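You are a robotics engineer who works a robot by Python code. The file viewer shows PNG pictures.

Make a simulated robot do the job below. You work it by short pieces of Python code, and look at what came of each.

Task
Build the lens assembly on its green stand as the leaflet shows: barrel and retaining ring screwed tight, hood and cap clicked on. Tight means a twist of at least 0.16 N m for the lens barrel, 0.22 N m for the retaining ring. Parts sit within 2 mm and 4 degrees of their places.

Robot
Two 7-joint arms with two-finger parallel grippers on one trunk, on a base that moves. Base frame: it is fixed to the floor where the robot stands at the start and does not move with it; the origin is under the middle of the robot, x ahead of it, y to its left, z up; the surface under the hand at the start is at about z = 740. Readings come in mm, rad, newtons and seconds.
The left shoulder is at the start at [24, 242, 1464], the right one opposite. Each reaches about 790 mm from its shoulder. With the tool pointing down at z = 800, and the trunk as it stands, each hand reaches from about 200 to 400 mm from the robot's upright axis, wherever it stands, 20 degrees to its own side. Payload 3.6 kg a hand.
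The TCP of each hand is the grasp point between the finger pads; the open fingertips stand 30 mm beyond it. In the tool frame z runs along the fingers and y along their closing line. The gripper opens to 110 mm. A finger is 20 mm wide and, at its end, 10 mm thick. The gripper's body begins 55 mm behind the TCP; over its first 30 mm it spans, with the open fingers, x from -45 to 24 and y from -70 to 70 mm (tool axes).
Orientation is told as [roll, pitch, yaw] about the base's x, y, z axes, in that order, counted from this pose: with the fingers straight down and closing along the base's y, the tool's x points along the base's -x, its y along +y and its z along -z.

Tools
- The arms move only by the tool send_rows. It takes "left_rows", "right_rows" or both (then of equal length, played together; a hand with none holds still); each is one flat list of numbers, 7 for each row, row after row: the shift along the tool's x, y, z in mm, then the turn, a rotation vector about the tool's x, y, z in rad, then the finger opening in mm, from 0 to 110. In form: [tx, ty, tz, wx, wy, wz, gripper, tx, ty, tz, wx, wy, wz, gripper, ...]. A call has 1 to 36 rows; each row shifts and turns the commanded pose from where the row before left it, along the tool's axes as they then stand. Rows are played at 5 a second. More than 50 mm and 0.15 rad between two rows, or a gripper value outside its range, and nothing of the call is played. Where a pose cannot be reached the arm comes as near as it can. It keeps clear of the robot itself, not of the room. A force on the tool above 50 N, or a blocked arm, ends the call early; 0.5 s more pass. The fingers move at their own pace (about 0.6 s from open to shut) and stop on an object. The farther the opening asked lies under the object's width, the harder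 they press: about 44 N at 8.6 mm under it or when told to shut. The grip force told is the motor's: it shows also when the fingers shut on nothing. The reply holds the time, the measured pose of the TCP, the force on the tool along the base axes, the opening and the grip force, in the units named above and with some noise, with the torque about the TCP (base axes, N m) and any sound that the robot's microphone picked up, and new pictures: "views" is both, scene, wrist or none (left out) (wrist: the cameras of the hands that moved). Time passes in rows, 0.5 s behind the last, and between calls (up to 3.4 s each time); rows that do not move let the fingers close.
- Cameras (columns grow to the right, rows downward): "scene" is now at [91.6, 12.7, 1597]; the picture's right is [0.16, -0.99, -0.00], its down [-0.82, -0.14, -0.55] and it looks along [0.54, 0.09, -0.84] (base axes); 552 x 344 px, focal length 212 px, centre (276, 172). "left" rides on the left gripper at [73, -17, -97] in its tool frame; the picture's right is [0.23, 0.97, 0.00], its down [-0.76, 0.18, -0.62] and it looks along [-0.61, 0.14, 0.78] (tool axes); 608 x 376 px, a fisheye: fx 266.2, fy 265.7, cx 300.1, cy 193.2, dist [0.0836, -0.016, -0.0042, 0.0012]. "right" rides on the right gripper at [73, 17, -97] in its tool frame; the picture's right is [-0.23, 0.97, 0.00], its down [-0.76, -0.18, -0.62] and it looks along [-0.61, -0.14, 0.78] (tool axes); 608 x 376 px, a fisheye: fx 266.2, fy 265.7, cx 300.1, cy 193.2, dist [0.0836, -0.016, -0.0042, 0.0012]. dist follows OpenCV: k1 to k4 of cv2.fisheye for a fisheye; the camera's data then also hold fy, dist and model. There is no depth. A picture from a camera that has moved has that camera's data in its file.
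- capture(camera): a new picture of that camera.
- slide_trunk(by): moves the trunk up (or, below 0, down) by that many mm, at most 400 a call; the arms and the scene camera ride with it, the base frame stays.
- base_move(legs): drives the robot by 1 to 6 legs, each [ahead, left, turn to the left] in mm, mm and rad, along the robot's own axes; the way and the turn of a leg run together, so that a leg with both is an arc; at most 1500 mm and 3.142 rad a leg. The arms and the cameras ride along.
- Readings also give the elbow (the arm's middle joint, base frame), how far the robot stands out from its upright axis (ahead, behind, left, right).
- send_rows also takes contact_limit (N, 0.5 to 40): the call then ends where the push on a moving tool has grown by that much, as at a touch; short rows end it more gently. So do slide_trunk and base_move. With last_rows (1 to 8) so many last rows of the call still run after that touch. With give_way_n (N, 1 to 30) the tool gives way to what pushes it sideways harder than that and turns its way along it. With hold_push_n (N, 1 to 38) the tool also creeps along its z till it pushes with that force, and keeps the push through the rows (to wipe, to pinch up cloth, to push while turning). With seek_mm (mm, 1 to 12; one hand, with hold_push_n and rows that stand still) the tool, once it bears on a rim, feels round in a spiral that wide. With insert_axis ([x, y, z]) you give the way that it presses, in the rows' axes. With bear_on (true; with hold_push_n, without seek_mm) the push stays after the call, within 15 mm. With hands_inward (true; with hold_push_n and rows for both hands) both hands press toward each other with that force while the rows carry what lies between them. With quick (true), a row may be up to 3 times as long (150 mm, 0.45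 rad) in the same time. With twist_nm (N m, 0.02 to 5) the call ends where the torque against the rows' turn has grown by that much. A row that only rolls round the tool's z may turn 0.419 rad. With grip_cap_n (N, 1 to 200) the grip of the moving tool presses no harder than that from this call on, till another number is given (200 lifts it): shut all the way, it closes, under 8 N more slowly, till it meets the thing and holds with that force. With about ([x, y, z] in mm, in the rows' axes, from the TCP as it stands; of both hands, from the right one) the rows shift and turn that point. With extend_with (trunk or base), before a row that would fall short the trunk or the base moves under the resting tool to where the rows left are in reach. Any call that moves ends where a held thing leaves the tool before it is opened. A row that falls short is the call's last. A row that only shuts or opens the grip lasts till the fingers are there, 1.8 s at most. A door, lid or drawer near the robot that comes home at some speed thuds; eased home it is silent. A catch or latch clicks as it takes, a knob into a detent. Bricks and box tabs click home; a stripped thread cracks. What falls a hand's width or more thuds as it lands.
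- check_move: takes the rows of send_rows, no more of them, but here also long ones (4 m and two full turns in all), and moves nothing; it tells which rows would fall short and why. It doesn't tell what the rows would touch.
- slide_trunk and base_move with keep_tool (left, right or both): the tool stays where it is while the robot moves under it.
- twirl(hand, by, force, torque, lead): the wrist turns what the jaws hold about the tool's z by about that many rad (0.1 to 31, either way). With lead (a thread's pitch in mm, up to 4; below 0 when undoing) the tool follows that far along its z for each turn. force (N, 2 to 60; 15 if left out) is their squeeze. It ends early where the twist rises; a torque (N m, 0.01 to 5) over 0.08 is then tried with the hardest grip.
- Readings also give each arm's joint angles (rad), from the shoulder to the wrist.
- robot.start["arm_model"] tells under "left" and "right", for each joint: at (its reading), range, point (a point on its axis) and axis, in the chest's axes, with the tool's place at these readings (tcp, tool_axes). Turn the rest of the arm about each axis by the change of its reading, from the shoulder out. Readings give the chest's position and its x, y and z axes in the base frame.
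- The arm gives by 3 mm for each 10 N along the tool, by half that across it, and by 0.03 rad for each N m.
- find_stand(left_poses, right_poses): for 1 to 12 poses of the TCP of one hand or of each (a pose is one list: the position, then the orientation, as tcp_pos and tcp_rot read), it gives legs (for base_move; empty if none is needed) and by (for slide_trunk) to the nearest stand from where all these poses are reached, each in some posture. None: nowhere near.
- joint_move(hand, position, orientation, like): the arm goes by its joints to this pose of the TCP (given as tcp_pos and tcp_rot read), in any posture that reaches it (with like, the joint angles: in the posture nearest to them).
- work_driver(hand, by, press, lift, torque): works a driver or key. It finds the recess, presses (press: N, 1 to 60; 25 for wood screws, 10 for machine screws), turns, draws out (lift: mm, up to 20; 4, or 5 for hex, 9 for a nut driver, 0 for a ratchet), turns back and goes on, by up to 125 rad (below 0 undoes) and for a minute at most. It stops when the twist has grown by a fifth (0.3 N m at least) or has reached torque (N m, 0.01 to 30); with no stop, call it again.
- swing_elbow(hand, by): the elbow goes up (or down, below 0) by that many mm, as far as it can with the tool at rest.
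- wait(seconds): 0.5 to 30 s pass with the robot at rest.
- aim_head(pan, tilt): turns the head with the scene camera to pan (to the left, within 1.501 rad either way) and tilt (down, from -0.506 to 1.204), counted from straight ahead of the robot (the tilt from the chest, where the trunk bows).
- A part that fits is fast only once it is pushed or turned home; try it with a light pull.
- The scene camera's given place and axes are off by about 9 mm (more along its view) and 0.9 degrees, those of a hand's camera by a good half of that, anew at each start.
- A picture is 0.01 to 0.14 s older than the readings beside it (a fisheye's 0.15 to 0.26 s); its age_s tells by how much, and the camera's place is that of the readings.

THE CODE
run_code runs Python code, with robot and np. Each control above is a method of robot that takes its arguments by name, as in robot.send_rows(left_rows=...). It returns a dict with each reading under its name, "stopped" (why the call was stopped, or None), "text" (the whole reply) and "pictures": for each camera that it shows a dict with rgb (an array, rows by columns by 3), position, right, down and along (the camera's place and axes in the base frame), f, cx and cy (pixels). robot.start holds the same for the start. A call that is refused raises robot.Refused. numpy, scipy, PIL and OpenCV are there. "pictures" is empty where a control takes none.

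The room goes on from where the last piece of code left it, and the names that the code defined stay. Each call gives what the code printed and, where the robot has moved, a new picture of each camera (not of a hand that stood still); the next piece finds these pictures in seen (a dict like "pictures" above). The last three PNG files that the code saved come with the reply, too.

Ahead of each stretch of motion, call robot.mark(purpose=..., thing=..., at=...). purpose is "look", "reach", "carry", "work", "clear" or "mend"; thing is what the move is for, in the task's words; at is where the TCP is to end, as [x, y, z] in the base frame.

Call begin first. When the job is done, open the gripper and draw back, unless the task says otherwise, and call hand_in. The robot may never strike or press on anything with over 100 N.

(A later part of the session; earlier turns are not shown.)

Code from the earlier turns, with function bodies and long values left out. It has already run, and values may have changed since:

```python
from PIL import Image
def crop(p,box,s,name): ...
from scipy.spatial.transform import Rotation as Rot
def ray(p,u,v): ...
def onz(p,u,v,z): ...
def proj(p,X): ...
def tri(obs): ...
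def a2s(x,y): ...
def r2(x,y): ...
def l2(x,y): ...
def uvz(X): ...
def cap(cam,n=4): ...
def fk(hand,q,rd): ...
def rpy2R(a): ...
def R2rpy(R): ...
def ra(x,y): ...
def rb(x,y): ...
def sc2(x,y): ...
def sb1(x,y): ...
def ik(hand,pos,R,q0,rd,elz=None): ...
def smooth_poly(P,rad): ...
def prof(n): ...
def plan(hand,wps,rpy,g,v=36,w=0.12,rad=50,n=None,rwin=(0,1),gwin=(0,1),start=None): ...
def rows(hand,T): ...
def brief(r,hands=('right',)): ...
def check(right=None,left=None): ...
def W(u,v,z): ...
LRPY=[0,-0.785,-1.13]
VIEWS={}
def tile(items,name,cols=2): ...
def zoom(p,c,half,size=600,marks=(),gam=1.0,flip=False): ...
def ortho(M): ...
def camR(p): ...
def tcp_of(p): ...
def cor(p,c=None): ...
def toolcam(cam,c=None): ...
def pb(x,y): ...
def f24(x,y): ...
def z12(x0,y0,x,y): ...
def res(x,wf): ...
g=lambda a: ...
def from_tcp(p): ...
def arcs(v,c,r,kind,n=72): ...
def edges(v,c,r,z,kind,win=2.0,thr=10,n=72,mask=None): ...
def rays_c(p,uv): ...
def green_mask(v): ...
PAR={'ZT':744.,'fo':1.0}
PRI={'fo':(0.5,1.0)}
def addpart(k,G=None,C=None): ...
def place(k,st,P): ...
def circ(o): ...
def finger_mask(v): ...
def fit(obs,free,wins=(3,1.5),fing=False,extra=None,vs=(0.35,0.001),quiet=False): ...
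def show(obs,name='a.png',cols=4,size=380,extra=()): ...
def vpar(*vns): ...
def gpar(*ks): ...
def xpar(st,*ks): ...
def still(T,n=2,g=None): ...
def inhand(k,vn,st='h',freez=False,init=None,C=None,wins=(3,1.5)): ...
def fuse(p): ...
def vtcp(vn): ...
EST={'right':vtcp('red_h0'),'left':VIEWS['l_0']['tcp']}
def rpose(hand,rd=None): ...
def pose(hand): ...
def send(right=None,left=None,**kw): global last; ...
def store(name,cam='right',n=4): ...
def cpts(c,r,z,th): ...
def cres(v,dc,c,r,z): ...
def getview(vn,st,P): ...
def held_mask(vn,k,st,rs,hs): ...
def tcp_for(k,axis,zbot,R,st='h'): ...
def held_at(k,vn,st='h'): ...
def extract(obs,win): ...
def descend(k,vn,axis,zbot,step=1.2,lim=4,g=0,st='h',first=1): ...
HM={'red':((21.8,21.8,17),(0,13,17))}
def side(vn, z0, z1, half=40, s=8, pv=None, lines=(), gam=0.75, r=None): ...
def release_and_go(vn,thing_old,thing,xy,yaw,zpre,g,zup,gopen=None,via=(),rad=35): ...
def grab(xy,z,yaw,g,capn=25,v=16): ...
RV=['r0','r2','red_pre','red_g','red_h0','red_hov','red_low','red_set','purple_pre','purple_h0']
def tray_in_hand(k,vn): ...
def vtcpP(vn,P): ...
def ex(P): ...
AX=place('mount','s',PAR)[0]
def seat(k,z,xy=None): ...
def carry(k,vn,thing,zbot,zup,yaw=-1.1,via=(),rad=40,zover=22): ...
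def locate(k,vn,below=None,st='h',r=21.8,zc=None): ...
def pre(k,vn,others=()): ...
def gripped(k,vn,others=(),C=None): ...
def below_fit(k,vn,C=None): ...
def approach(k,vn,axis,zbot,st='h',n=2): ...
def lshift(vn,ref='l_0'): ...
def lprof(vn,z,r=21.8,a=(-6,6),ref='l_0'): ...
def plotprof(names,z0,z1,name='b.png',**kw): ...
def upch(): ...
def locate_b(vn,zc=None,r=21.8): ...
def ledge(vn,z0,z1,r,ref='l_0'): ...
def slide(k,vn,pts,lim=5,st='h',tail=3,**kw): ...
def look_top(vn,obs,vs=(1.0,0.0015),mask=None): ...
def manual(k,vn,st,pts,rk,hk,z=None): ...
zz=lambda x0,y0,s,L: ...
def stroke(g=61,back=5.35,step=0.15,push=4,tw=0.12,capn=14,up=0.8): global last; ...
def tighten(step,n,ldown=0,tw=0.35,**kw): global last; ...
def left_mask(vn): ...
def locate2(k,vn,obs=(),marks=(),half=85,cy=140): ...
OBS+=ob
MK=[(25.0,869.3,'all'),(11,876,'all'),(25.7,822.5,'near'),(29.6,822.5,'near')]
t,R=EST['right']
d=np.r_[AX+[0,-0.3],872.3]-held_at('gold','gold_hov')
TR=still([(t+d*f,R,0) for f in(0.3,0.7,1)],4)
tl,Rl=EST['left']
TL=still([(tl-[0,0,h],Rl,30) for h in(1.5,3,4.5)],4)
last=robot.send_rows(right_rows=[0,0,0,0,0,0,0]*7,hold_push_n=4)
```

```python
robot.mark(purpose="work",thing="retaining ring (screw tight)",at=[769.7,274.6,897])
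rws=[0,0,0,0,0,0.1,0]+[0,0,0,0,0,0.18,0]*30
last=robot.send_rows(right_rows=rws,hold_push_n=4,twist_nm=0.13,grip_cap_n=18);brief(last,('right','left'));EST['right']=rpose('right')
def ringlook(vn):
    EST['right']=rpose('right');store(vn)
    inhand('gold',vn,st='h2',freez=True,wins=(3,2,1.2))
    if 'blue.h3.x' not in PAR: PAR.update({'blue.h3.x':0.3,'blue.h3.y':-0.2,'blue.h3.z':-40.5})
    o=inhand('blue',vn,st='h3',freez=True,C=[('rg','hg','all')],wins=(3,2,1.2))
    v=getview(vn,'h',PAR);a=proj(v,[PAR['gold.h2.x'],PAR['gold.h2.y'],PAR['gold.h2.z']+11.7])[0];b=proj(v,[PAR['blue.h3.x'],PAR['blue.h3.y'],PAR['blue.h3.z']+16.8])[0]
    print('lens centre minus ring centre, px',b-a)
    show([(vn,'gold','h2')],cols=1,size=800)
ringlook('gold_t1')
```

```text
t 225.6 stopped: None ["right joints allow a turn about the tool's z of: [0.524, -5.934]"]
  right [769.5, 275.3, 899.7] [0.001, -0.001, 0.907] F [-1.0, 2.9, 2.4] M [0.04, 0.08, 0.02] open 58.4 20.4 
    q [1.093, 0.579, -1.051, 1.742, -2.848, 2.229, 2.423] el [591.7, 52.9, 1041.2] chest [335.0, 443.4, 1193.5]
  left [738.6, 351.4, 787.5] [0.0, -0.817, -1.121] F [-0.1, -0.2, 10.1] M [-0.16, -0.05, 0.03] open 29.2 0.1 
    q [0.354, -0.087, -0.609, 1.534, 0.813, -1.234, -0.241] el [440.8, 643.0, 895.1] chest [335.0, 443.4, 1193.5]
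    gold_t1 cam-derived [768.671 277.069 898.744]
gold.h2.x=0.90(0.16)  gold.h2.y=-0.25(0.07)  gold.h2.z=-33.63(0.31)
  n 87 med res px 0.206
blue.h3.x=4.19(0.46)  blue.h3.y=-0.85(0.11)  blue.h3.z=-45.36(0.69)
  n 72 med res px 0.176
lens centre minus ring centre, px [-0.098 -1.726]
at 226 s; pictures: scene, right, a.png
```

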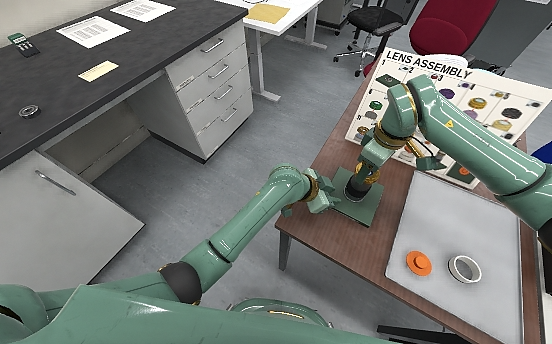

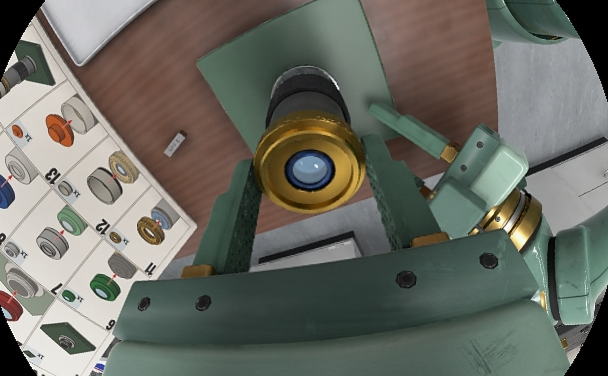

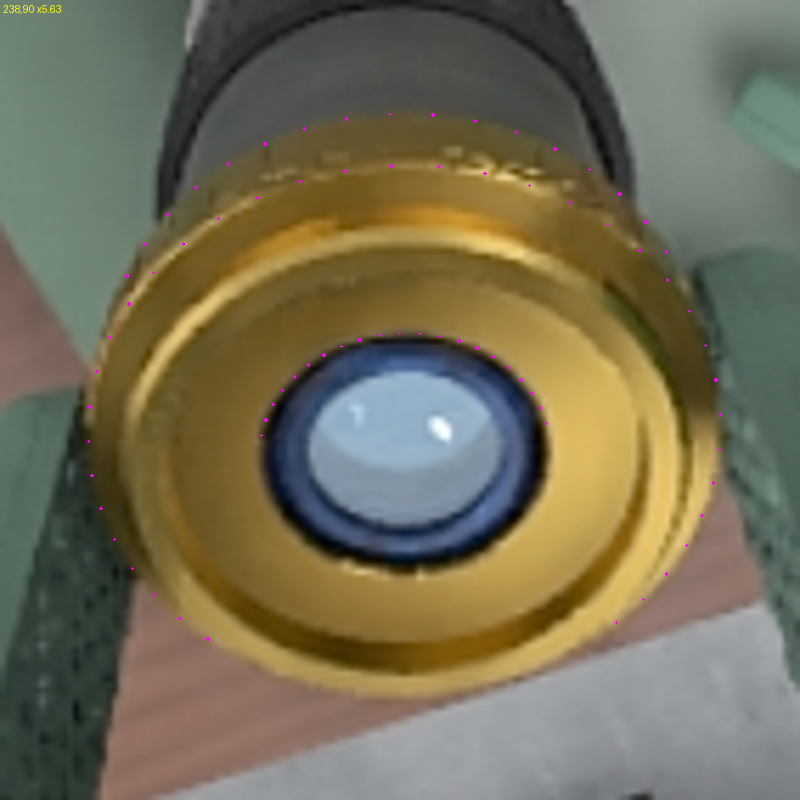

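```python
stroke(g=69,back=5.35,step=0.15,tw=0.13,capn=18,up=1.0)
ringlook('gold_t2')
```

```text
t 230.2 stopped: None ["right joints allow a turn about the tool's z of: [5.934, -0.698]"]
  right [769.3, 275.3, 899.7] [0.001, -0.004, -0.034] F [1.0, 3.4, 0.4] M [0.04, -0.04, -0.01] open 59.0 17.4 
    q [1.789, 0.609, -2.0, 1.747, -1.974, 1.391, -2.368] el [628.6, 46.4, 1198.5] chest [335.2, 443.4, 1193.6]
t 237.8 stopped: None ["right joints allow a turn about the tool's z of: [0.524, -5.934]"]
  right [769.9, 274.4, 897.2] [0.0, -0.004, 0.902] F [0.5, 3.0, 5.1] M [0.02, -0.03, 0.06] open 59.0 17.8 
    q [1.215, 0.628, -1.227, 1.745, -2.646, 2.047, 2.587] el [596.9, 41.8, 1074.3] chest [335.5, 442.2, 1193.9]
  left [738.5, 351.5, 787.5] [0.0, -0.817, -1.121] F [-0.5, -0.3, 10.6] M [-0.16, 0.0, 0.0] open 29.2 0.0 
    q [0.354, -0.087, -0.609, 1.534, 0.813, -1.232, -0.243] el [440.8, 643.0, 895.1] chest [335.5, 442.2, 1193.9]
    gold_t2 cam-derived [769.375 276.064 897.396]
gold.h2.x=0.93(0.18)  gold.h2.y=-0.23(0.07)  gold.h2.z=-33.35(0.35)
  n 89 med res px 0.273
blue.h3.x=4.26(0.46)  blue.h3.y=-0.83(0.11)  blue.h3.z=-44.24(0.70)
  n 70 med res px 0.176
lens centre minus ring centre, px [-0.057 -0.841]
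at 238 s; pictures: scene, a.png
```

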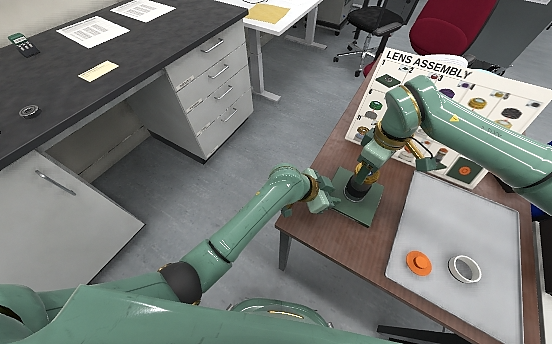

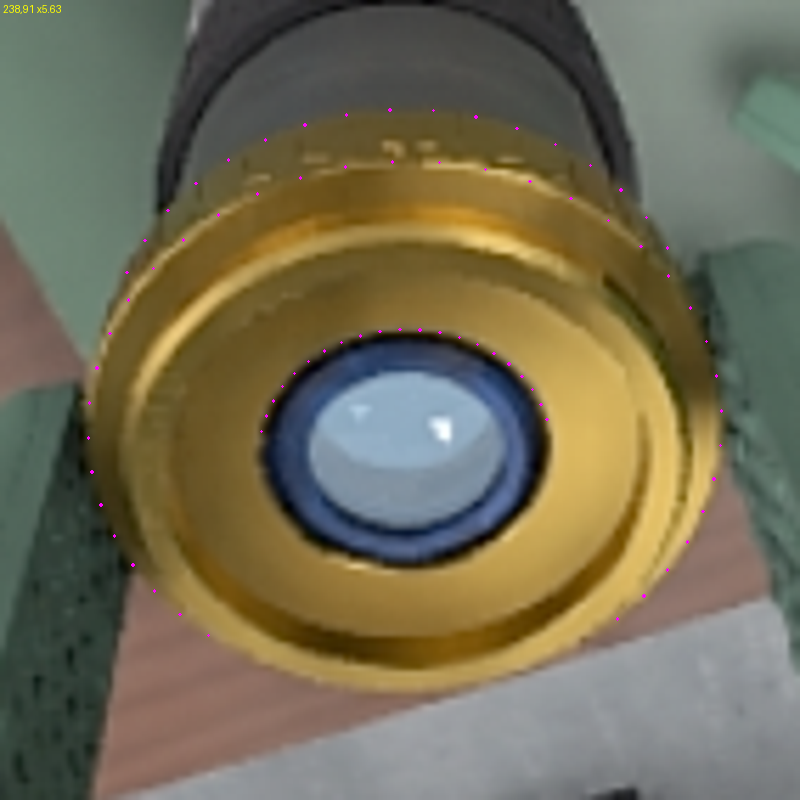

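```python
stroke(g=69,back=5.35,step=0.15,tw=0.13,capn=18,up=1.0)
ringlook('gold_t3')
```

```text
t 242.4 stopped: None ["right joints allow a turn about the tool's z of: [5.934, -0.698]"]
  right [770.1, 274.5, 896.8] [0.002, -0.001, -0.045] F [0.2, 2.4, -0.2] M [-0.05, 0.04, 0.02] open 59.1 16.3 
    q [1.796, 0.6, -2.016, 1.742, -1.96, 1.381, -2.356] el [631.9, 48.3, 1201.6] chest [335.9, 442.0, 1193.8]
t 250.0 stopped: None ["right joints allow a turn about the tool's z of: [0.524, -5.934]"]
  right [770.0, 276.0, 896.9] [-0.002, -0.001, 0.895] F [-0.7, 2.2, 2.5] M [0.12, 0.0, 0.05] open 59.0 16.2 
    q [1.229, 0.63, -1.25, 1.744, -2.628, 2.03, 2.611] el [598.8, 42.0, 1075.1] chest [335.7, 442.0, 1193.8]
  left [738.7, 351.4, 787.5] [0.0, -0.817, -1.121] F [0.6, 0.3, 10.6] M [-0.16, -0.04, 0.0] open 29.2 0.0 
    q [0.354, -0.087, -0.609, 1.534, 0.813, -1.232, -0.243] el [440.8, 643.0, 895.1] chest [335.7, 442.0, 1193.8]
    gold_t3 cam-derived [769.184 275.722 896.778]
gold.h2.x=0.90(0.17)  gold.h2.y=-0.21(0.08)  gold.h2.z=-32.87(0.32)
  n 90 med res px 0.255
blue.h3.x=3.93(0.45)  blue.h3.y=-0.77(0.11)  blue.h3.z=-42.43(0.66)
  n 70 med res px 0.151
lens centre minus ring centre, px [-0.043  0.052]
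at 250 s; pictures: scene, a.png
```

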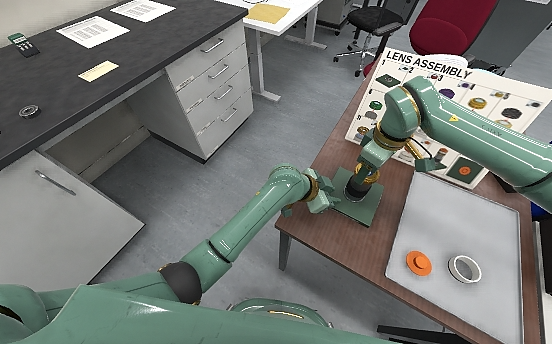

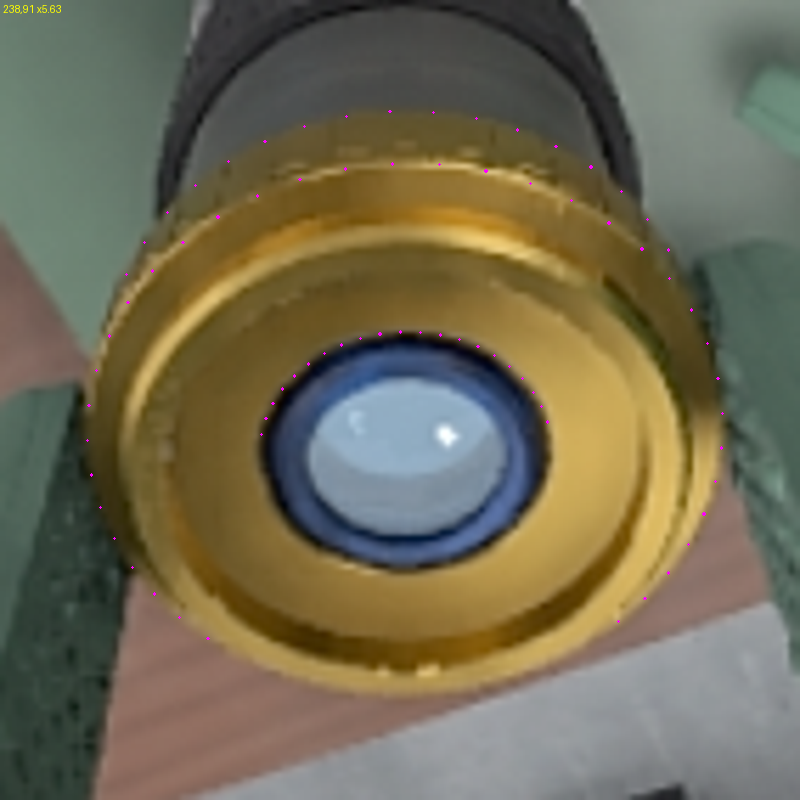

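```python
stroke(g=69,back=5.35,step=0.15,tw=0.13,capn=18,up=1.0)
ringlook('gold_t4')
```

```text
t 254.7 stopped: None ["right joints allow a turn about the tool's z of: [5.76, -0.698]"]
  right [769.0, 275.8, 896.0] [0.0, -0.003, -0.047] F [-0.3, 3.1, -0.2] M [0.09, 0.01, 0.01] open 58.9 18.1 
    q [1.799, 0.6, -2.026, 1.747, -1.958, 1.367, -2.344] el [631.7, 45.4, 1200.2] chest [335.9, 442.0, 1193.8]
t 259.5 stopped: stopped in row 19 (right hand): the torque grew by the amount asked; the commanded pose is now the measured one ["right joints allow a turn about the tool's z of: [3.142, -3.316]", 'stopped in row 19 (right hand): the torque grew by the amount asked; the commanded pose is now the measured one']
  right [770.5, 276.1, 895.2] [0.001, 0.004, -2.701] F [-0.1, 1.4, 0.5] M [0.1, 0.04, -0.07] open 58.8 17.2 
    q [1.562, 0.654, -1.702, 1.742, -2.225, 1.641, 0.187] el [618.7, 34.9, 1147.3] chest [336.4, 442.4, 1192.7]
  left [738.8, 351.6, 787.5] [0.0, -0.817, -1.12] F [0.1, -0.2, 1.2] M [-0.05, 0.03, 0.01] open 29.2 0.0 
    q [0.353, -0.086, -0.609, 1.538, 0.813, -1.234, -0.241] el [441.6, 641.4, 891.8] chest [336.4, 442.4, 1192.7]
    gold_t4 cam-derived [770.575 277.039 894.402]
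gold.h2.x=1.13(0.17)  gold.h2.y=-0.19(0.08)  gold.h2.z=-30.65(0.34)
  n 86 med res px 0.25
blue.h3.x=5.01(0.47)  blue.h3.y=-0.98(0.11)  blue.h3.z=-41.02(0.69)
  n 71 med res px 0.215
lens centre minus ring centre, px [-0.165  0.433]
at 259 s; pictures: scene, right, a.png
```

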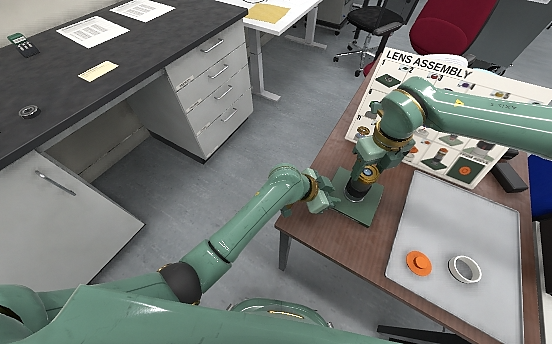

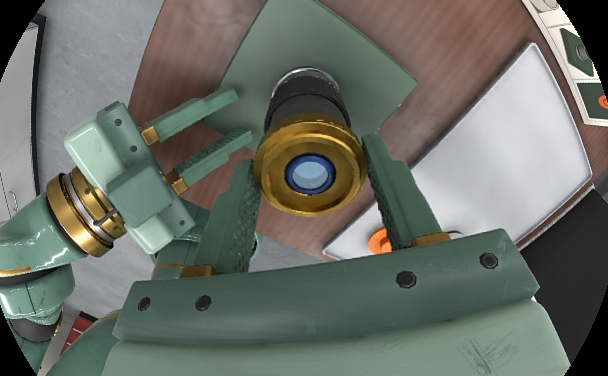

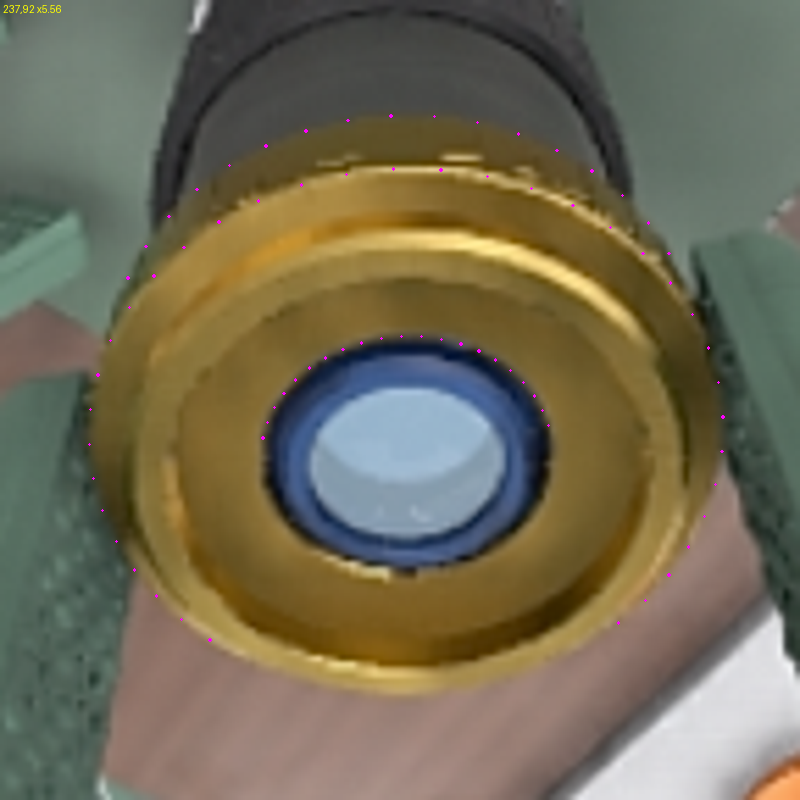

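```python
store('lp_7','left')
tighten(0.02,6,ldown=4.5,tw=0.5,grip_cap_n=26)
last=robot.wait(seconds=0.6);brief(last)
```

```text
t 261.7 stopped: None ["left joints allow a turn about the tool's z of: [5.411, -0.175]", "right joints allow a turn about the tool's z of: [3.142, -3.491]"]
  right [770.7, 276.1, 895.2] [0.001, 0.002, -2.806] F [0.4, 0.1, 0.2] M [0.01, 0.01, 0.08] open 58.6 25.9 
    q [1.55, 0.654, -1.686, 1.738, -2.238, 1.653, 0.284] el [621.9, 34.0, 1143.6] chest [335.9, 442.4, 1192.9]
  left [739.0, 351.3, 787.3] [-0.001, -0.829, -1.121] F [-0.5, 0.6, 10.3] M [-0.13, 0.0, -0.01] open 29.2 0.1 
    q [0.353, -0.082, -0.609, 1.534, 0.819, -1.215, -0.255] el [441.5, 640.2, 896.3] chest [335.9, 442.4, 1192.9]
t 262.3 stopped: None []
  right [770.7, 276.1, 895.2] [0.001, 0.002, -2.808] F [0.3, -1.2, 0.0] M [-0.06, -0.01, 0.1] open 58.6 25.4 
    q [1.55, 0.654, -1.686, 1.738, -2.238, 1.653, 0.284] el [621.9, 34.0, 1143.6] chest [335.9, 442.4, 1192.9]
at 262 s; pictures: scene, right
```

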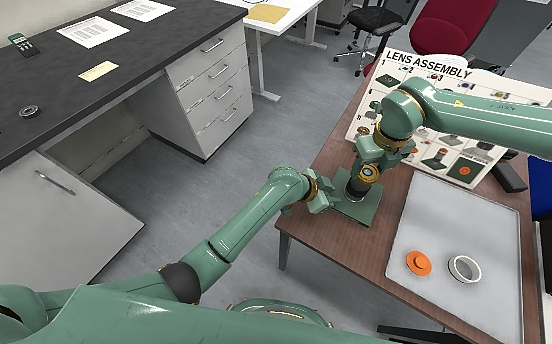

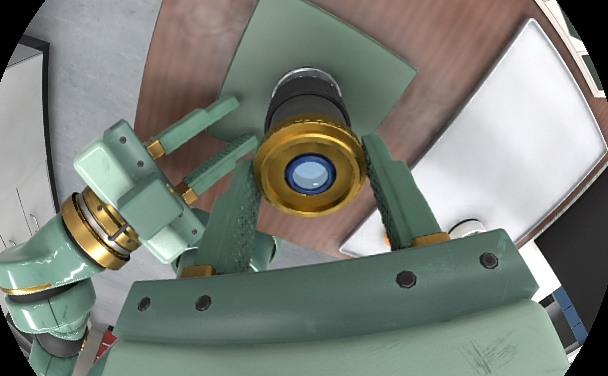

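```python
tighten(0.04,8,tw=0.27)
last=robot.wait(seconds=0.6);brief(last)
```

```text
t 264.6 stopped: None ["right joints allow a turn about the tool's z of: [2.793, -3.665]"]
  right [770.7, 275.8, 895.2] [0.001, 0.004, -3.13] F [-0.3, 2.6, 0.2] M [-0.04, 0.04, 0.16] open 58.6 25.6 
    q [1.515, 0.658, -1.639, 1.738, -2.278, 1.693, 0.581] el [617.5, 35.0, 1135.5] chest [336.1, 442.7, 1192.9]
  left [739.1, 351.6, 787.3] [-0.001, -0.829, -1.121] F [-0.6, 0.8, 10.1] M [-0.19, -0.02, -0.01] open 29.2 0.1 
    q [0.353, -0.082, -0.609, 1.534, 0.819, -1.215, -0.255] el [441.5, 640.2, 896.3] chest [336.1, 442.7, 1192.9]
t 265.2 stopped: None []
  right [770.7, 275.8, 895.2] [0.002, 0.004, -3.129] F [-0.4, 3.3, 0.4] M [0.0, -0.04, 0.15] open 58.6 25.5 
    q [1.513, 0.658, -1.639, 1.738, -2.278, 1.693, 0.581] el [617.5, 35.0, 1135.5] chest [336.1, 442.7, 1192.9]
at 265 s; pictures: scene, right
```

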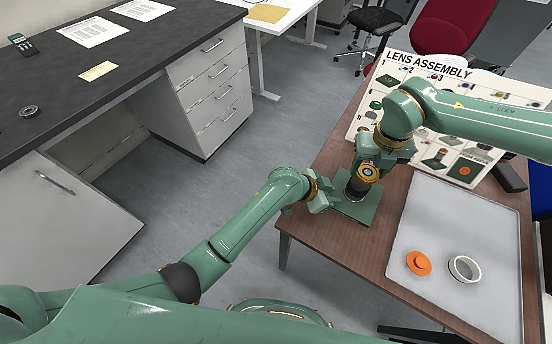

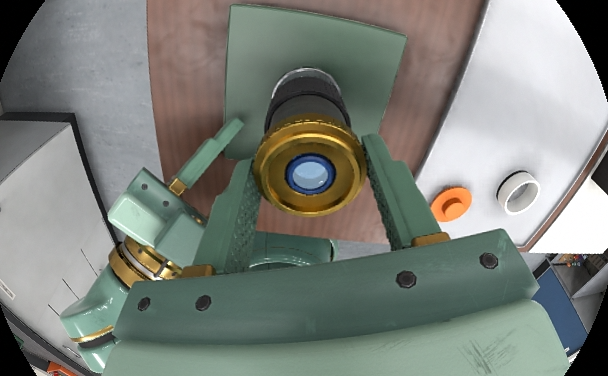

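```python
tighten(0.05,10,tw=0.22)
last=robot.wait(seconds=0.8);brief(last)
```

```text
t 269.9 stopped: None ["right joints allow a turn about the tool's z of: [2.269, -4.189]"]
  right [770.1, 274.6, 895.3] [0.001, 0.003, 2.656] F [0.1, -0.2, -0.2] M [-0.03, 0.0, 0.26] open 58.6 26.1 
    q [1.457, 0.658, -1.562, 1.738, -2.342, 1.759, 1.04] el [615.6, 34.6, 1126.1] chest [335.9, 442.4, 1192.9]
  left [739.0, 351.3, 787.3] [-0.001, -0.829, -1.121] F [0.4, -0.5, 10.2] M [-0.18, -0.07, 0.0] open 29.2 0.1 
    q [0.353, -0.082, -0.609, 1.534, 0.819, -1.215, -0.255] el [441.5, 640.2, 896.3] chest [335.9, 442.4, 1192.9]
t 270.7 stopped: None []
  right [770.1, 274.6, 895.3] [0.001, 0.003, 2.656] F [0.6, -0.4, 0.2] M [-0.04, -0.02, 0.22] open 58.6 25.5 
    q [1.457, 0.658, -1.562, 1.738, -2.342, 1.759, 1.04] el [615.6, 34.6, 1126.1] chest [335.9, 442.4, 1192.9]
at 271 s; pictures: scene, right
```

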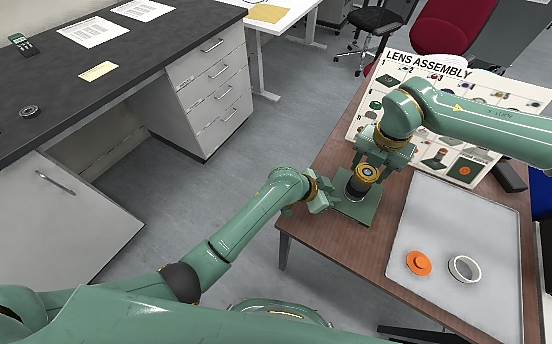

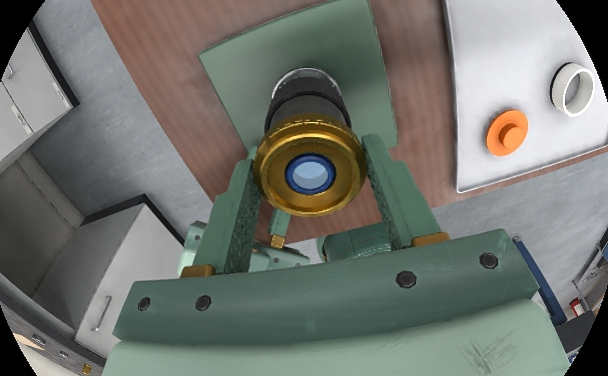

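```python
store('lp_8','left')
tighten(0.05,9,tw=0.2)
ms=[last['right_moment'][2]]
for i in range(2): last=robot.wait(seconds=0.5);ms.append(last['right_moment'][2])
print(ms)
store('lp_9','left');ringlook('gold_t5')
tile([zoom(VIEWS[n],(295,190),40,500,flip=True,gam=0.7) for n in('lp_7','lp_8','lp_9')],'b.png',3)
```

```text
t 273.7 stopped: stopped in row 6 (right hand): the torque grew by the amount asked; the commanded pose is now the measured one ["right joints allow a turn about the tool's z of: [2.094, -4.538]", 'stopped in row 6 (right hand): the torque grew by the amount asked; the commanded pose is now the measured one']
  right [770.0, 274.3, 895.3] [0.001, 0.005, 2.403] F [-1.1, -0.9, 1.2] M [-0.04, 0.01, -0.06] open 58.6 25.3 
    q [1.426, 0.658, -1.52, 1.74, -2.379, 1.796, 1.274] el [612.1, 31.0, 1117.4] chest [336.5, 442.3, 1192.7]
  left [739.5, 351.4, 787.7] [0.001, -0.831, -1.12] F [0.4, 1.0, 1.3] M [-0.02, 0.03, -0.02] open 29.2 0.0 
    q [0.353, -0.08, -0.609, 1.536, 0.82, -1.213, -0.257] el [441.5, 640.2, 896.3] chest [336.5, 442.3, 1192.7]
[-0.06, 0.02, 0.03]
    gold_t5 cam-derived [769.899 275.08  894.237]
gold.h2.x=1.85(0.17)  gold.h2.y=-0.29(0.07)  gold.h2.z=-31.20(0.31)
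  n 90 med res px 0.25
blue.h3.x=5.44(0.46)  blue.h3.y=-0.86(0.11)  blue.h3.z=-41.09(0.67)
  n 72 med res px 0.181
lens centre minus ring centre, px [0.134 0.399]
at 275 s; pictures: scene, right, a.png, b.png
```

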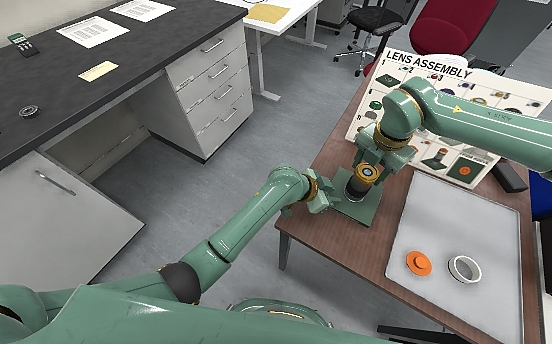

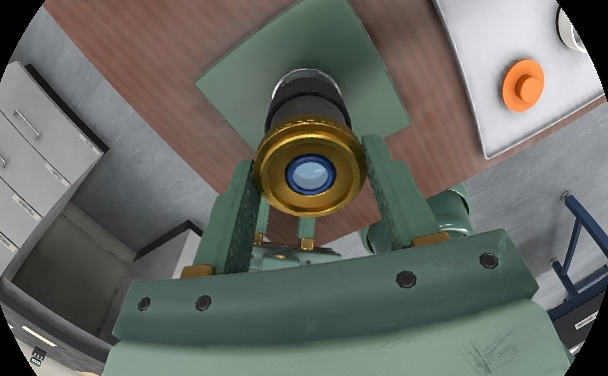

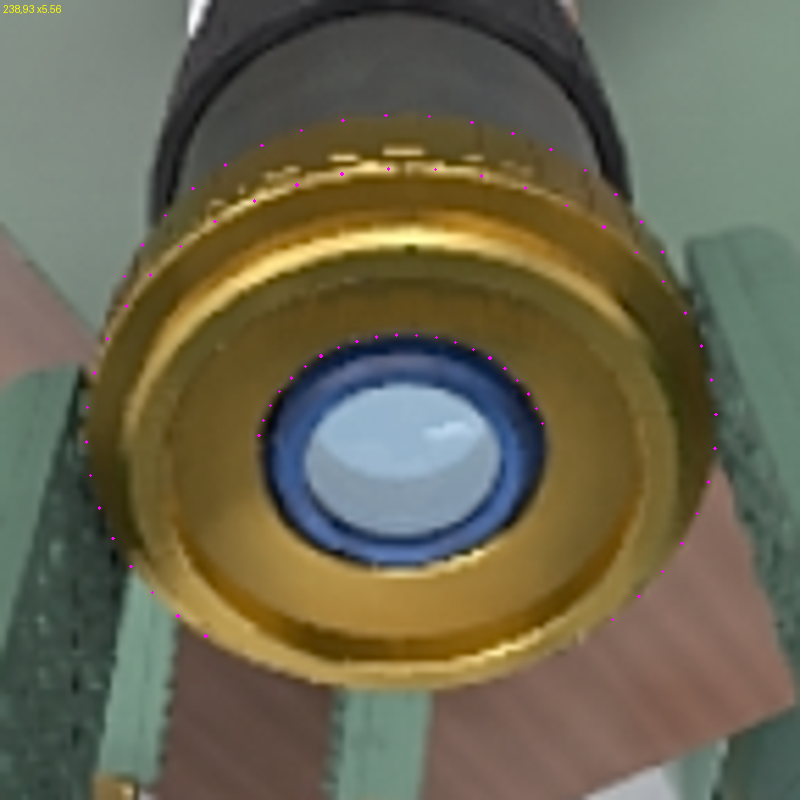

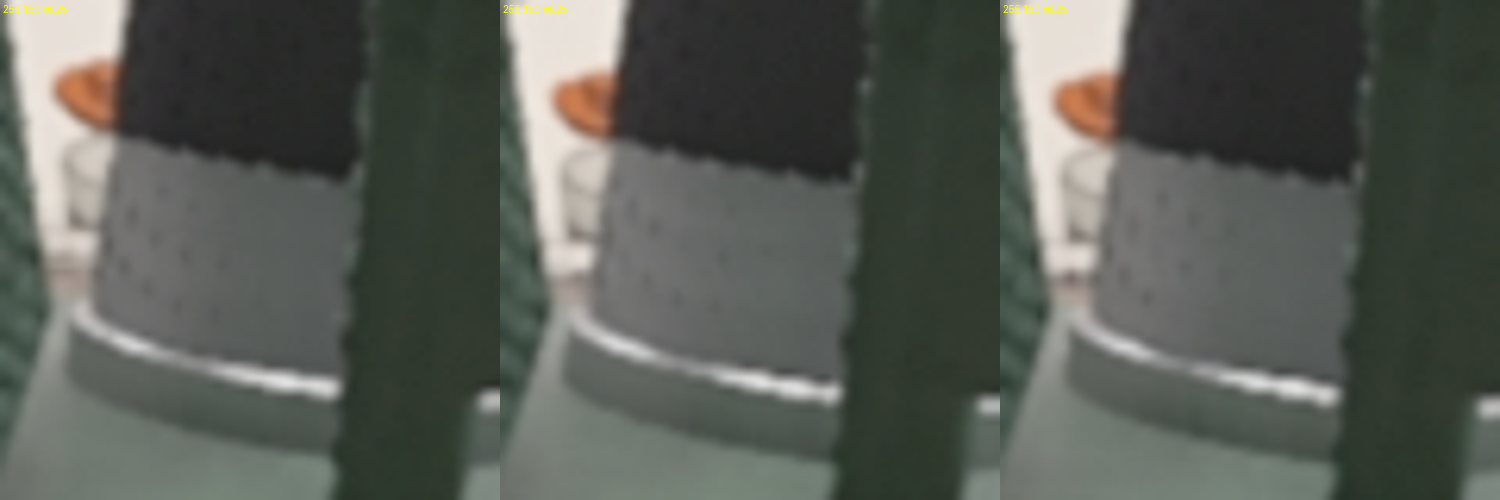

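```python
tighten(0.005,4,tw=0.45)
last=robot.wait(seconds=0.5);brief(last)
```

```text
t 277.0 stopped: None ["right joints allow a turn about the tool's z of: [1.92, -4.538]"]
  right [770.2, 274.3, 895.3] [0.001, 0.002, 2.396] F [0.1, -0.7, 1.3] M [-0.16, 0.27, 0.35] open 58.6 24.7 
    q [1.426, 0.658, -1.52, 1.738, -2.379, 1.796, 1.278] el [612.1, 31.0, 1117.4] chest [336.3, 442.3, 1192.9]
  left [739.4, 351.5, 787.7] [0.0, -0.83, -1.12] F [0.0, -0.4, 1.9] M [-0.03, 0.01, -0.03] open 29.2 0.1 
    q [0.353, -0.082, -0.609, 1.534, 0.82, -1.213, -0.255] el [441.5, 640.2, 896.3] chest [336.3, 442.3, 1192.9]
t 277.5 stopped: None []
  right [770.2, 274.3, 895.3] [0.001, 0.001, 2.396] F [-0.2, -0.2, 0.0] M [0.23, -0.21, 0.16] open 58.6 24.9 
    q [1.426, 0.658, -1.52, 1.738, -2.379, 1.796, 1.278] el [612.1, 31.0, 1117.4] chest [336.3, 442.3, 1192.9]
at 278 s; pictures: scene
```

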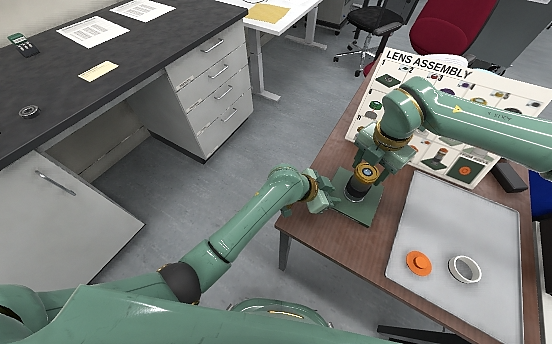

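```python
tighten(0.05,5,ldown=4.0,tw=0.55)
ms=[last['right_moment']]
for i in range(4): last=robot.wait(seconds=0.5);ms.append(last['right_moment'])
print(np.array(ms),np.mean(ms,0));brief(last)
```

```text
t 280.4 stopped: None ["left joints allow a turn about the tool's z of: [5.411, -0.175]", "right joints allow a turn about the tool's z of: [1.745, -4.712]"]
  right [770.0, 274.1, 895.2] [0.001, 0.004, 2.153] F [-0.6, -2.8, 0.2] M [-0.04, 0.05, 0.44] open 58.6 24.7 
    q [1.396, 0.654, -1.48, 1.737, -2.416, 1.833, 1.499] el [608.2, 35.3, 1108.1] chest [336.0, 442.0, 1192.9]
  left [738.9, 350.9, 786.4] [-0.001, -0.834, -1.122] F [0.2, 0.9, 7.0] M [-0.09, -0.04, -0.02] open 29.2 0.1 
    q [0.351, -0.08, -0.609, 1.534, 0.82, -1.203, -0.262] el [441.5, 643.2, 889.8] chest [336.0, 442.0, 1192.9]
[[-0.04  0.05  0.44]
 [-0.01  0.06  0.42]
 [-0.03  0.02  0.34]
 [-0.07  0.08  0.45]
 [-0.04  0.1   0.28]] [-0.038  0.062  0.386]
t 282.4 stopped: None []
  right [770.0, 274.2, 895.2] [0.001, 0.004, 2.147] F [-0.4, -3.3, 0.5] M [-0.04, 0.1, 0.28] open 58.6 24.7 
    q [1.396, 0.654, -1.48, 1.738, -2.417, 1.833, 1.504] el [608.2, 35.3, 1108.1] chest [336.0, 442.0, 1192.9]
at 282 s; pictures: scene, right
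```

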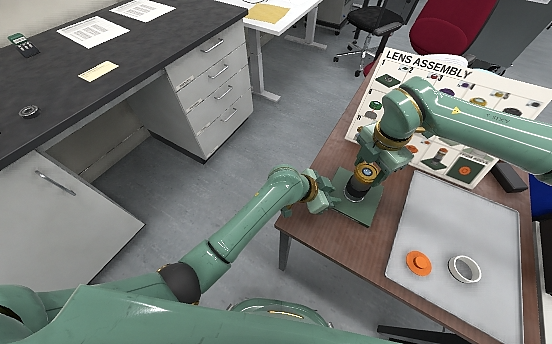

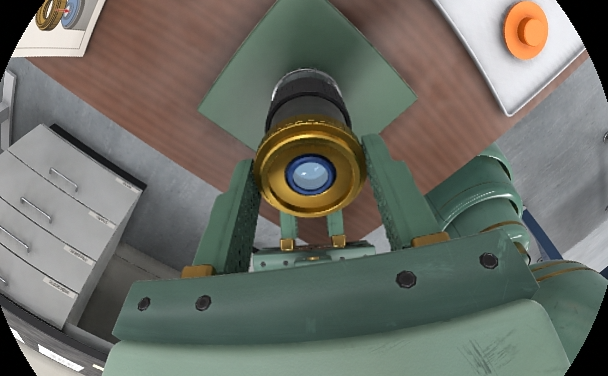

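```python
hxy=place('hood','t',PAR)[0];t,R=rpose('right');t=np.array([769.8,274.6,895.0]);EST['right']=(t,R);tgt=np.r_[hxy,815]
T=[(t,R,74)]+still(plan('right',[[t[0],t[1],940],[hxy[0],hxy[1],880],tgt],[0,0,-1.3],(74,76),rad=[25,35],rwin=(0,0.95),gwin=(0,0.2),w=0.145),3)
EST['left']=rpose('left');tl,Rl=EST['left'];LS=np.array([695,446,906.])
TL=[(tl+[0,0,3],Rl,30)]+plan('left',[tl+[0,0,35],LS],LRPY,(30,110),v=22,rad=30,gwin=(0.25,0.9),start=(tl+[0,0,3],Rl));TL=still(TL,len(T)-len(TL))
print(len(T),Rot.from_matrix(R.T@T[5][1]).as_rotvec());check(T,TL)
robot.mark(purpose="reach",thing="lens hood",at=[float(x) for x in tgt])
send(T,TL);upch()
ob=pre('hood','hood_pre',('orange',));RV.append('hood_pre');OBS+=ob
VIEWS['l_1']=VIEWS['l_hood_pre']
for i in range(6): PAR[f'l_1:{i}']=PAR[f'l_0:{i}'];PRI[f'l_1:{i}']=(PAR[f'l_0:{i}'],1.5 if i<3 else 0.003)
fit([('l_1','mount','s',[('Rf','hf',(0,70)),('Sp','hp',(0,120))])],vpar('l_1'),wins=(4,2.5,1.5))
show(ob[:1],cols=2,size=760,extra=[side('l_1',750,900,pv='l_1',lines=(29.6,),r=29.6,s=5,half=60)])
```

```text
28 [ 0.001  0.    -0.498]
every row is in reach
t 288.1 stopped: None ["left joints allow a turn about the tool's z of: [5.236, -0.873]", "right joints allow a turn about the tool's z of: [4.363, -1.396]"]
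  right [600.4, 13.2, 814.9] [0.002, 0.004, -1.315] F [0.2, 0.3, -0.1] M [-0.02, 0.0, 0.0] open 74.6 0.0 
    q [1.361, 1.532, -1.878, 2.07, -2.258, 1.183, -1.499] el [394.3, -110.0, 1168.0] chest [336.4, 442.1, 1192.9]
  left [695.7, 446.6, 903.6] [0.006, -0.785, -1.131] F [-0.2, 0.9, -0.5] M [-0.03, 0.02, 0.02] open 109.8 0.0 
    q [0.307, 0.098, -0.497, 2.129, 1.141, -1.827, 0.157] el [431.9, 702.4, 887.2] chest [336.4, 442.1, 1192.9]
    fk [599.489  14.16  818.029]
    fk [695.399 445.845 904.875]
    hood_pre cam-derived [599.255  14.794 814.662]
hood_pre:0=0.66(0.11)  hood_pre:1=0.32(0.11)  hood_pre:2=0.52(0.19)  hood_pre:3=0.0003(0.0014)  hood_pre:4=-0.0002(0.0015)  hood_pre:5=-0.0001(0.0013)
  n 133 med res px 0.186
tcp [600.643  14.363 816.203] [ 0.002  0.004 -1.314] part in hand frame [  2.07   -0.642 -74.163]
l_1:0=4.76(0.61)  l_1:1=-3.79(0.68)  l_1:2=-1.11(0.74)  l_1:3=0.0035(0.0024)  l_1:4=0.0034(0.0023)  l_1:5=-0.0004(0.0025)
  n 75 med res px 0.154
at 288 s; pictures: scene, right, left, a.png
```

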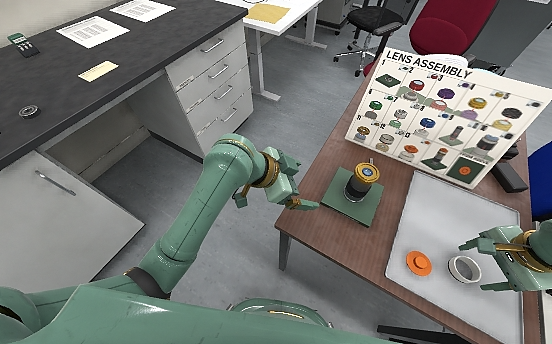

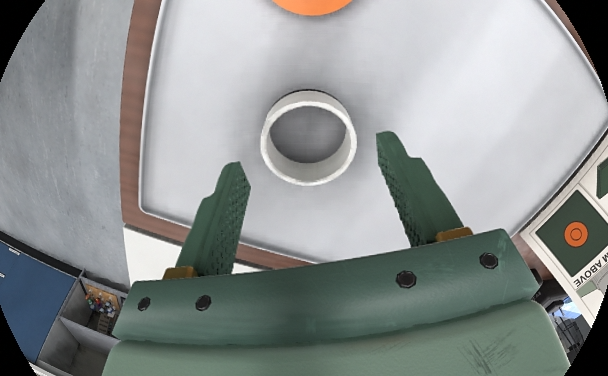

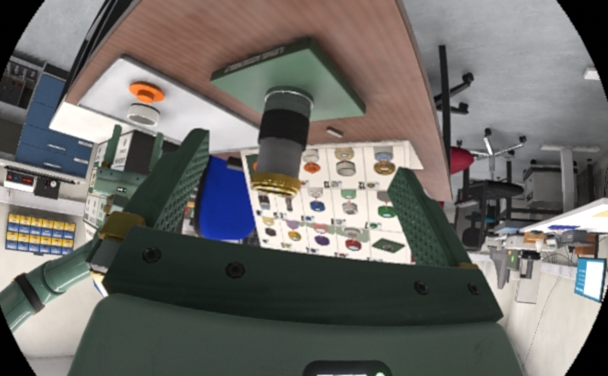

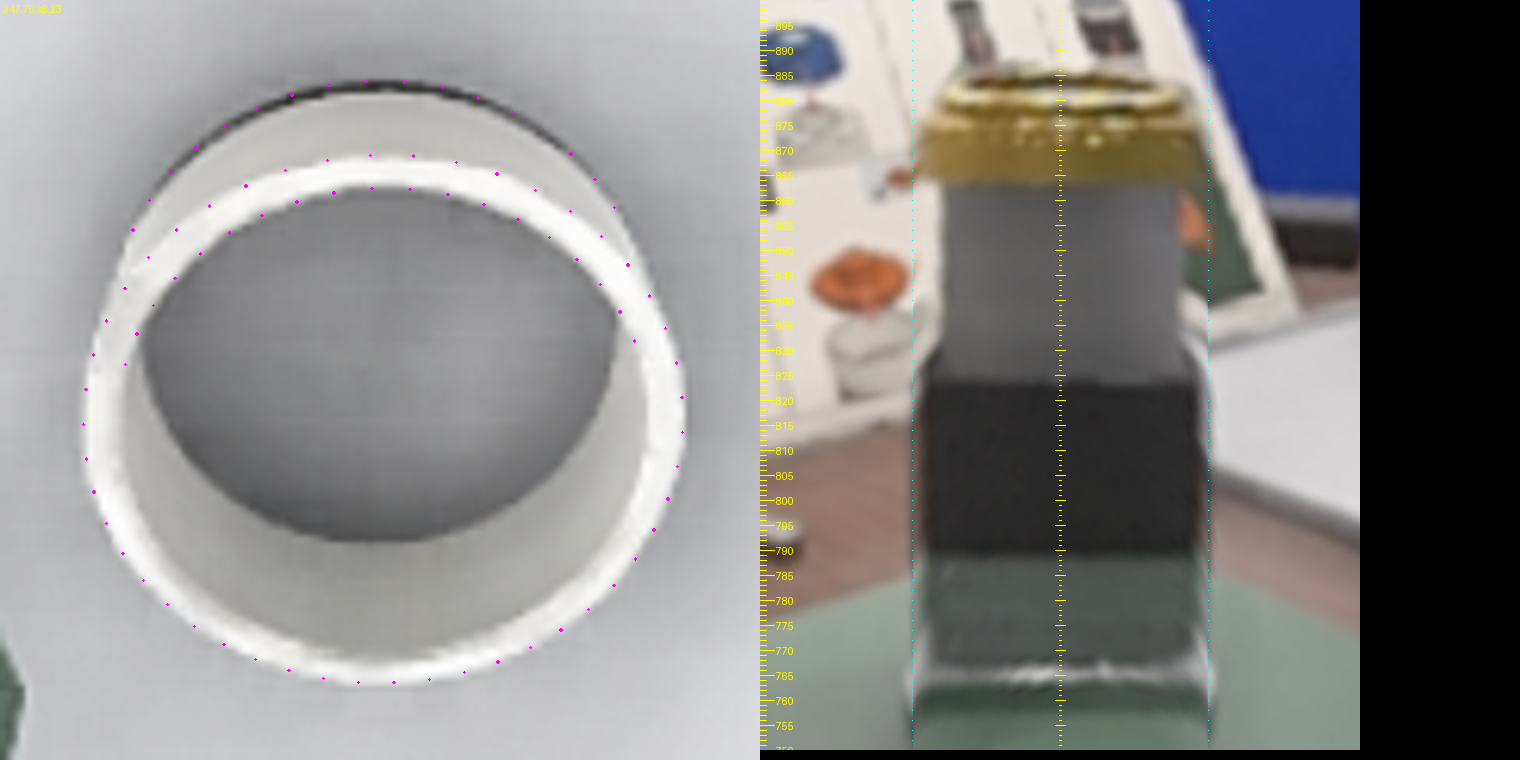

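```python
grab(hxy,778,-1.3,75,capn=35);upch()
ob=gripped('hood','hood_h0',('orange',))
```

```text
t 290.4 stopped: None ["right joints allow a turn about the tool's z of: [4.363, -1.571]"]
  right [598.3, 12.4, 776.0] [0.0, -0.002, -1.299] F [1.0, -0.6, 0.5] M [0.0, -0.05, 0.02] open 57.8 34.2 
    q [1.278, 1.454, -1.913, 1.979, -2.281, 1.058, -1.435] el [413.4, -106.3, 1156.7] chest [336.4, 442.2, 1192.9]
    fk [597.383  11.632 777.765]
    hood_h0 cam-derived [598.033  13.759 775.981]
expected [  0.837   1.2   -34.761] tcp [599.211  13.107 776.79 ] prior [598.37   12.662 776.733]
hood.h2.x=2.23(0.15)  hood.h2.y=-0.50(0.09)  hood.h2.z=-38.49(0.24)
  n 90 med res px 0.325
hood.h.x=1.16(0.06)  hood.h.y=-0.37(0.09)
  n 87 med res px 0.326
at 290 s; pictures: scene, right, a.png
```

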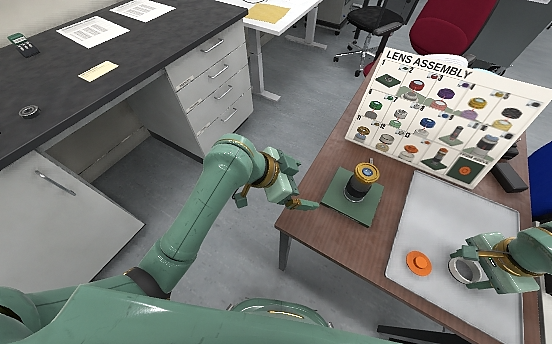

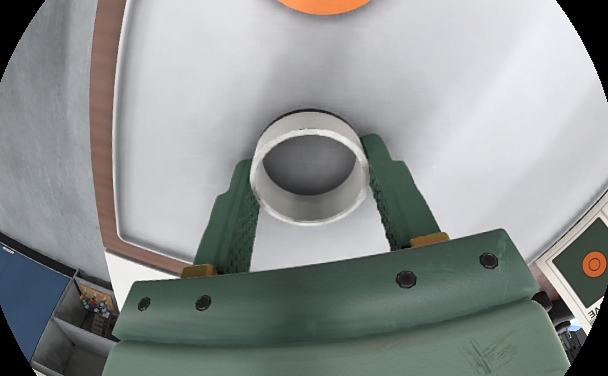

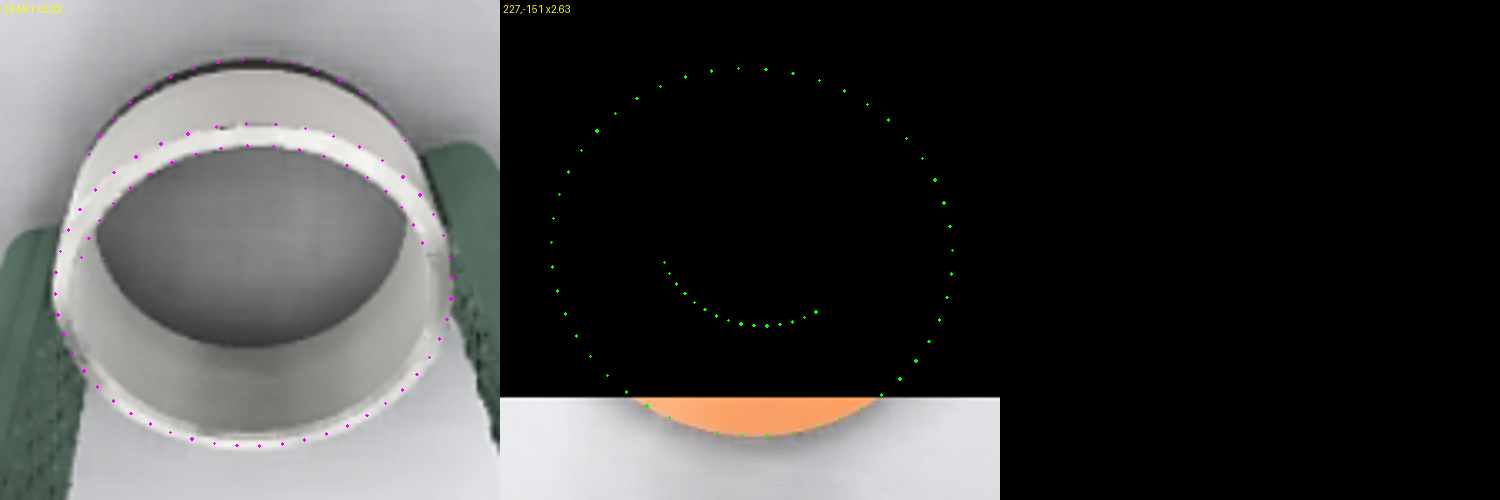

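```python
addpart('hood',dict(R=29.55,h=23.56,ri=26.4,rb=26.4),[('R','h','all'),('R',None,'near'),('ri','h',(0,65)),('rb',None,(110,180))])
inhand('hood','hood_h0',init=[0.6,-0.3,-34.7],C=[('R',None,'near'),('ri','h',(0,65)),('rb',None,(110,180))])
HM['hood']=((29.6,29.6),(0,23.6));seat('gold',863.6)
carry('hood','hood_h0','lens hood',891,845,yaw=-1.1,via=[[715,190,938]],rad=[40,40,20],zover=22);upch()
MK=[(29.55,863.6,'near'),(29.55,875.4,'all'),(13.5,875.3,'all'),(25.6,880.3,'all')]
def locate3(k,vn,zc=885):
    locate2(k,vn,marks=MK,half=90,cy=148);store('l_'+vn,'left')
    tile([Image.open('a.png').resize((760,760),Image.LANCZOS),side('l_'+vn,zc-40,zc+55,pv='l_1',lines=(29.6,),r=29.6,s=8,half=46)],'a.png')
locate3('hood','hood_hov')
below_fit('gold','hood_hov',[('R',None,'near'),('R','h',(0,60))])
```

```text
hood.h.x=1.00(0.10)  hood.h.y=-0.34(0.10)
  n 68 med res px 0.336
t 294.3 stopped: None ["right joints allow a turn about the tool's z of: [4.887, -1.745]"]
  right [767.6, 278.0, 924.2] [-0.003, -0.004, -1.098] F [0.6, 0.8, -0.7] M [-0.01, -0.01, 0.01] open 57.8 34.7 
    q [1.641, 0.665, -1.716, 1.78, -2.175, 1.677, -1.415] el [622.6, 35.5, 1168.9] chest [336.6, 442.3, 1192.9]
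    fk [766.432 276.343 926.399]
    hood_hov cam-derived [767.421 277.888 923.607]
hood.h2.x=0.24(0.11)  hood.h2.y=-0.16(0.07)  hood.h2.z=-34.03(0.20)
  n 101 med res px 0.185
in hand [1.0, -0.34, -34.7] held bottom [767.587 276.202 889.995] off axis [-2.119  1.627] tcp [767.491 277.334 924.693] prior [767.71  277.113 924.785] [-0.003 -0.002 -1.097]
gold off axis [0.277 0.969]
at 294 s; pictures: scene, right, a.png
```

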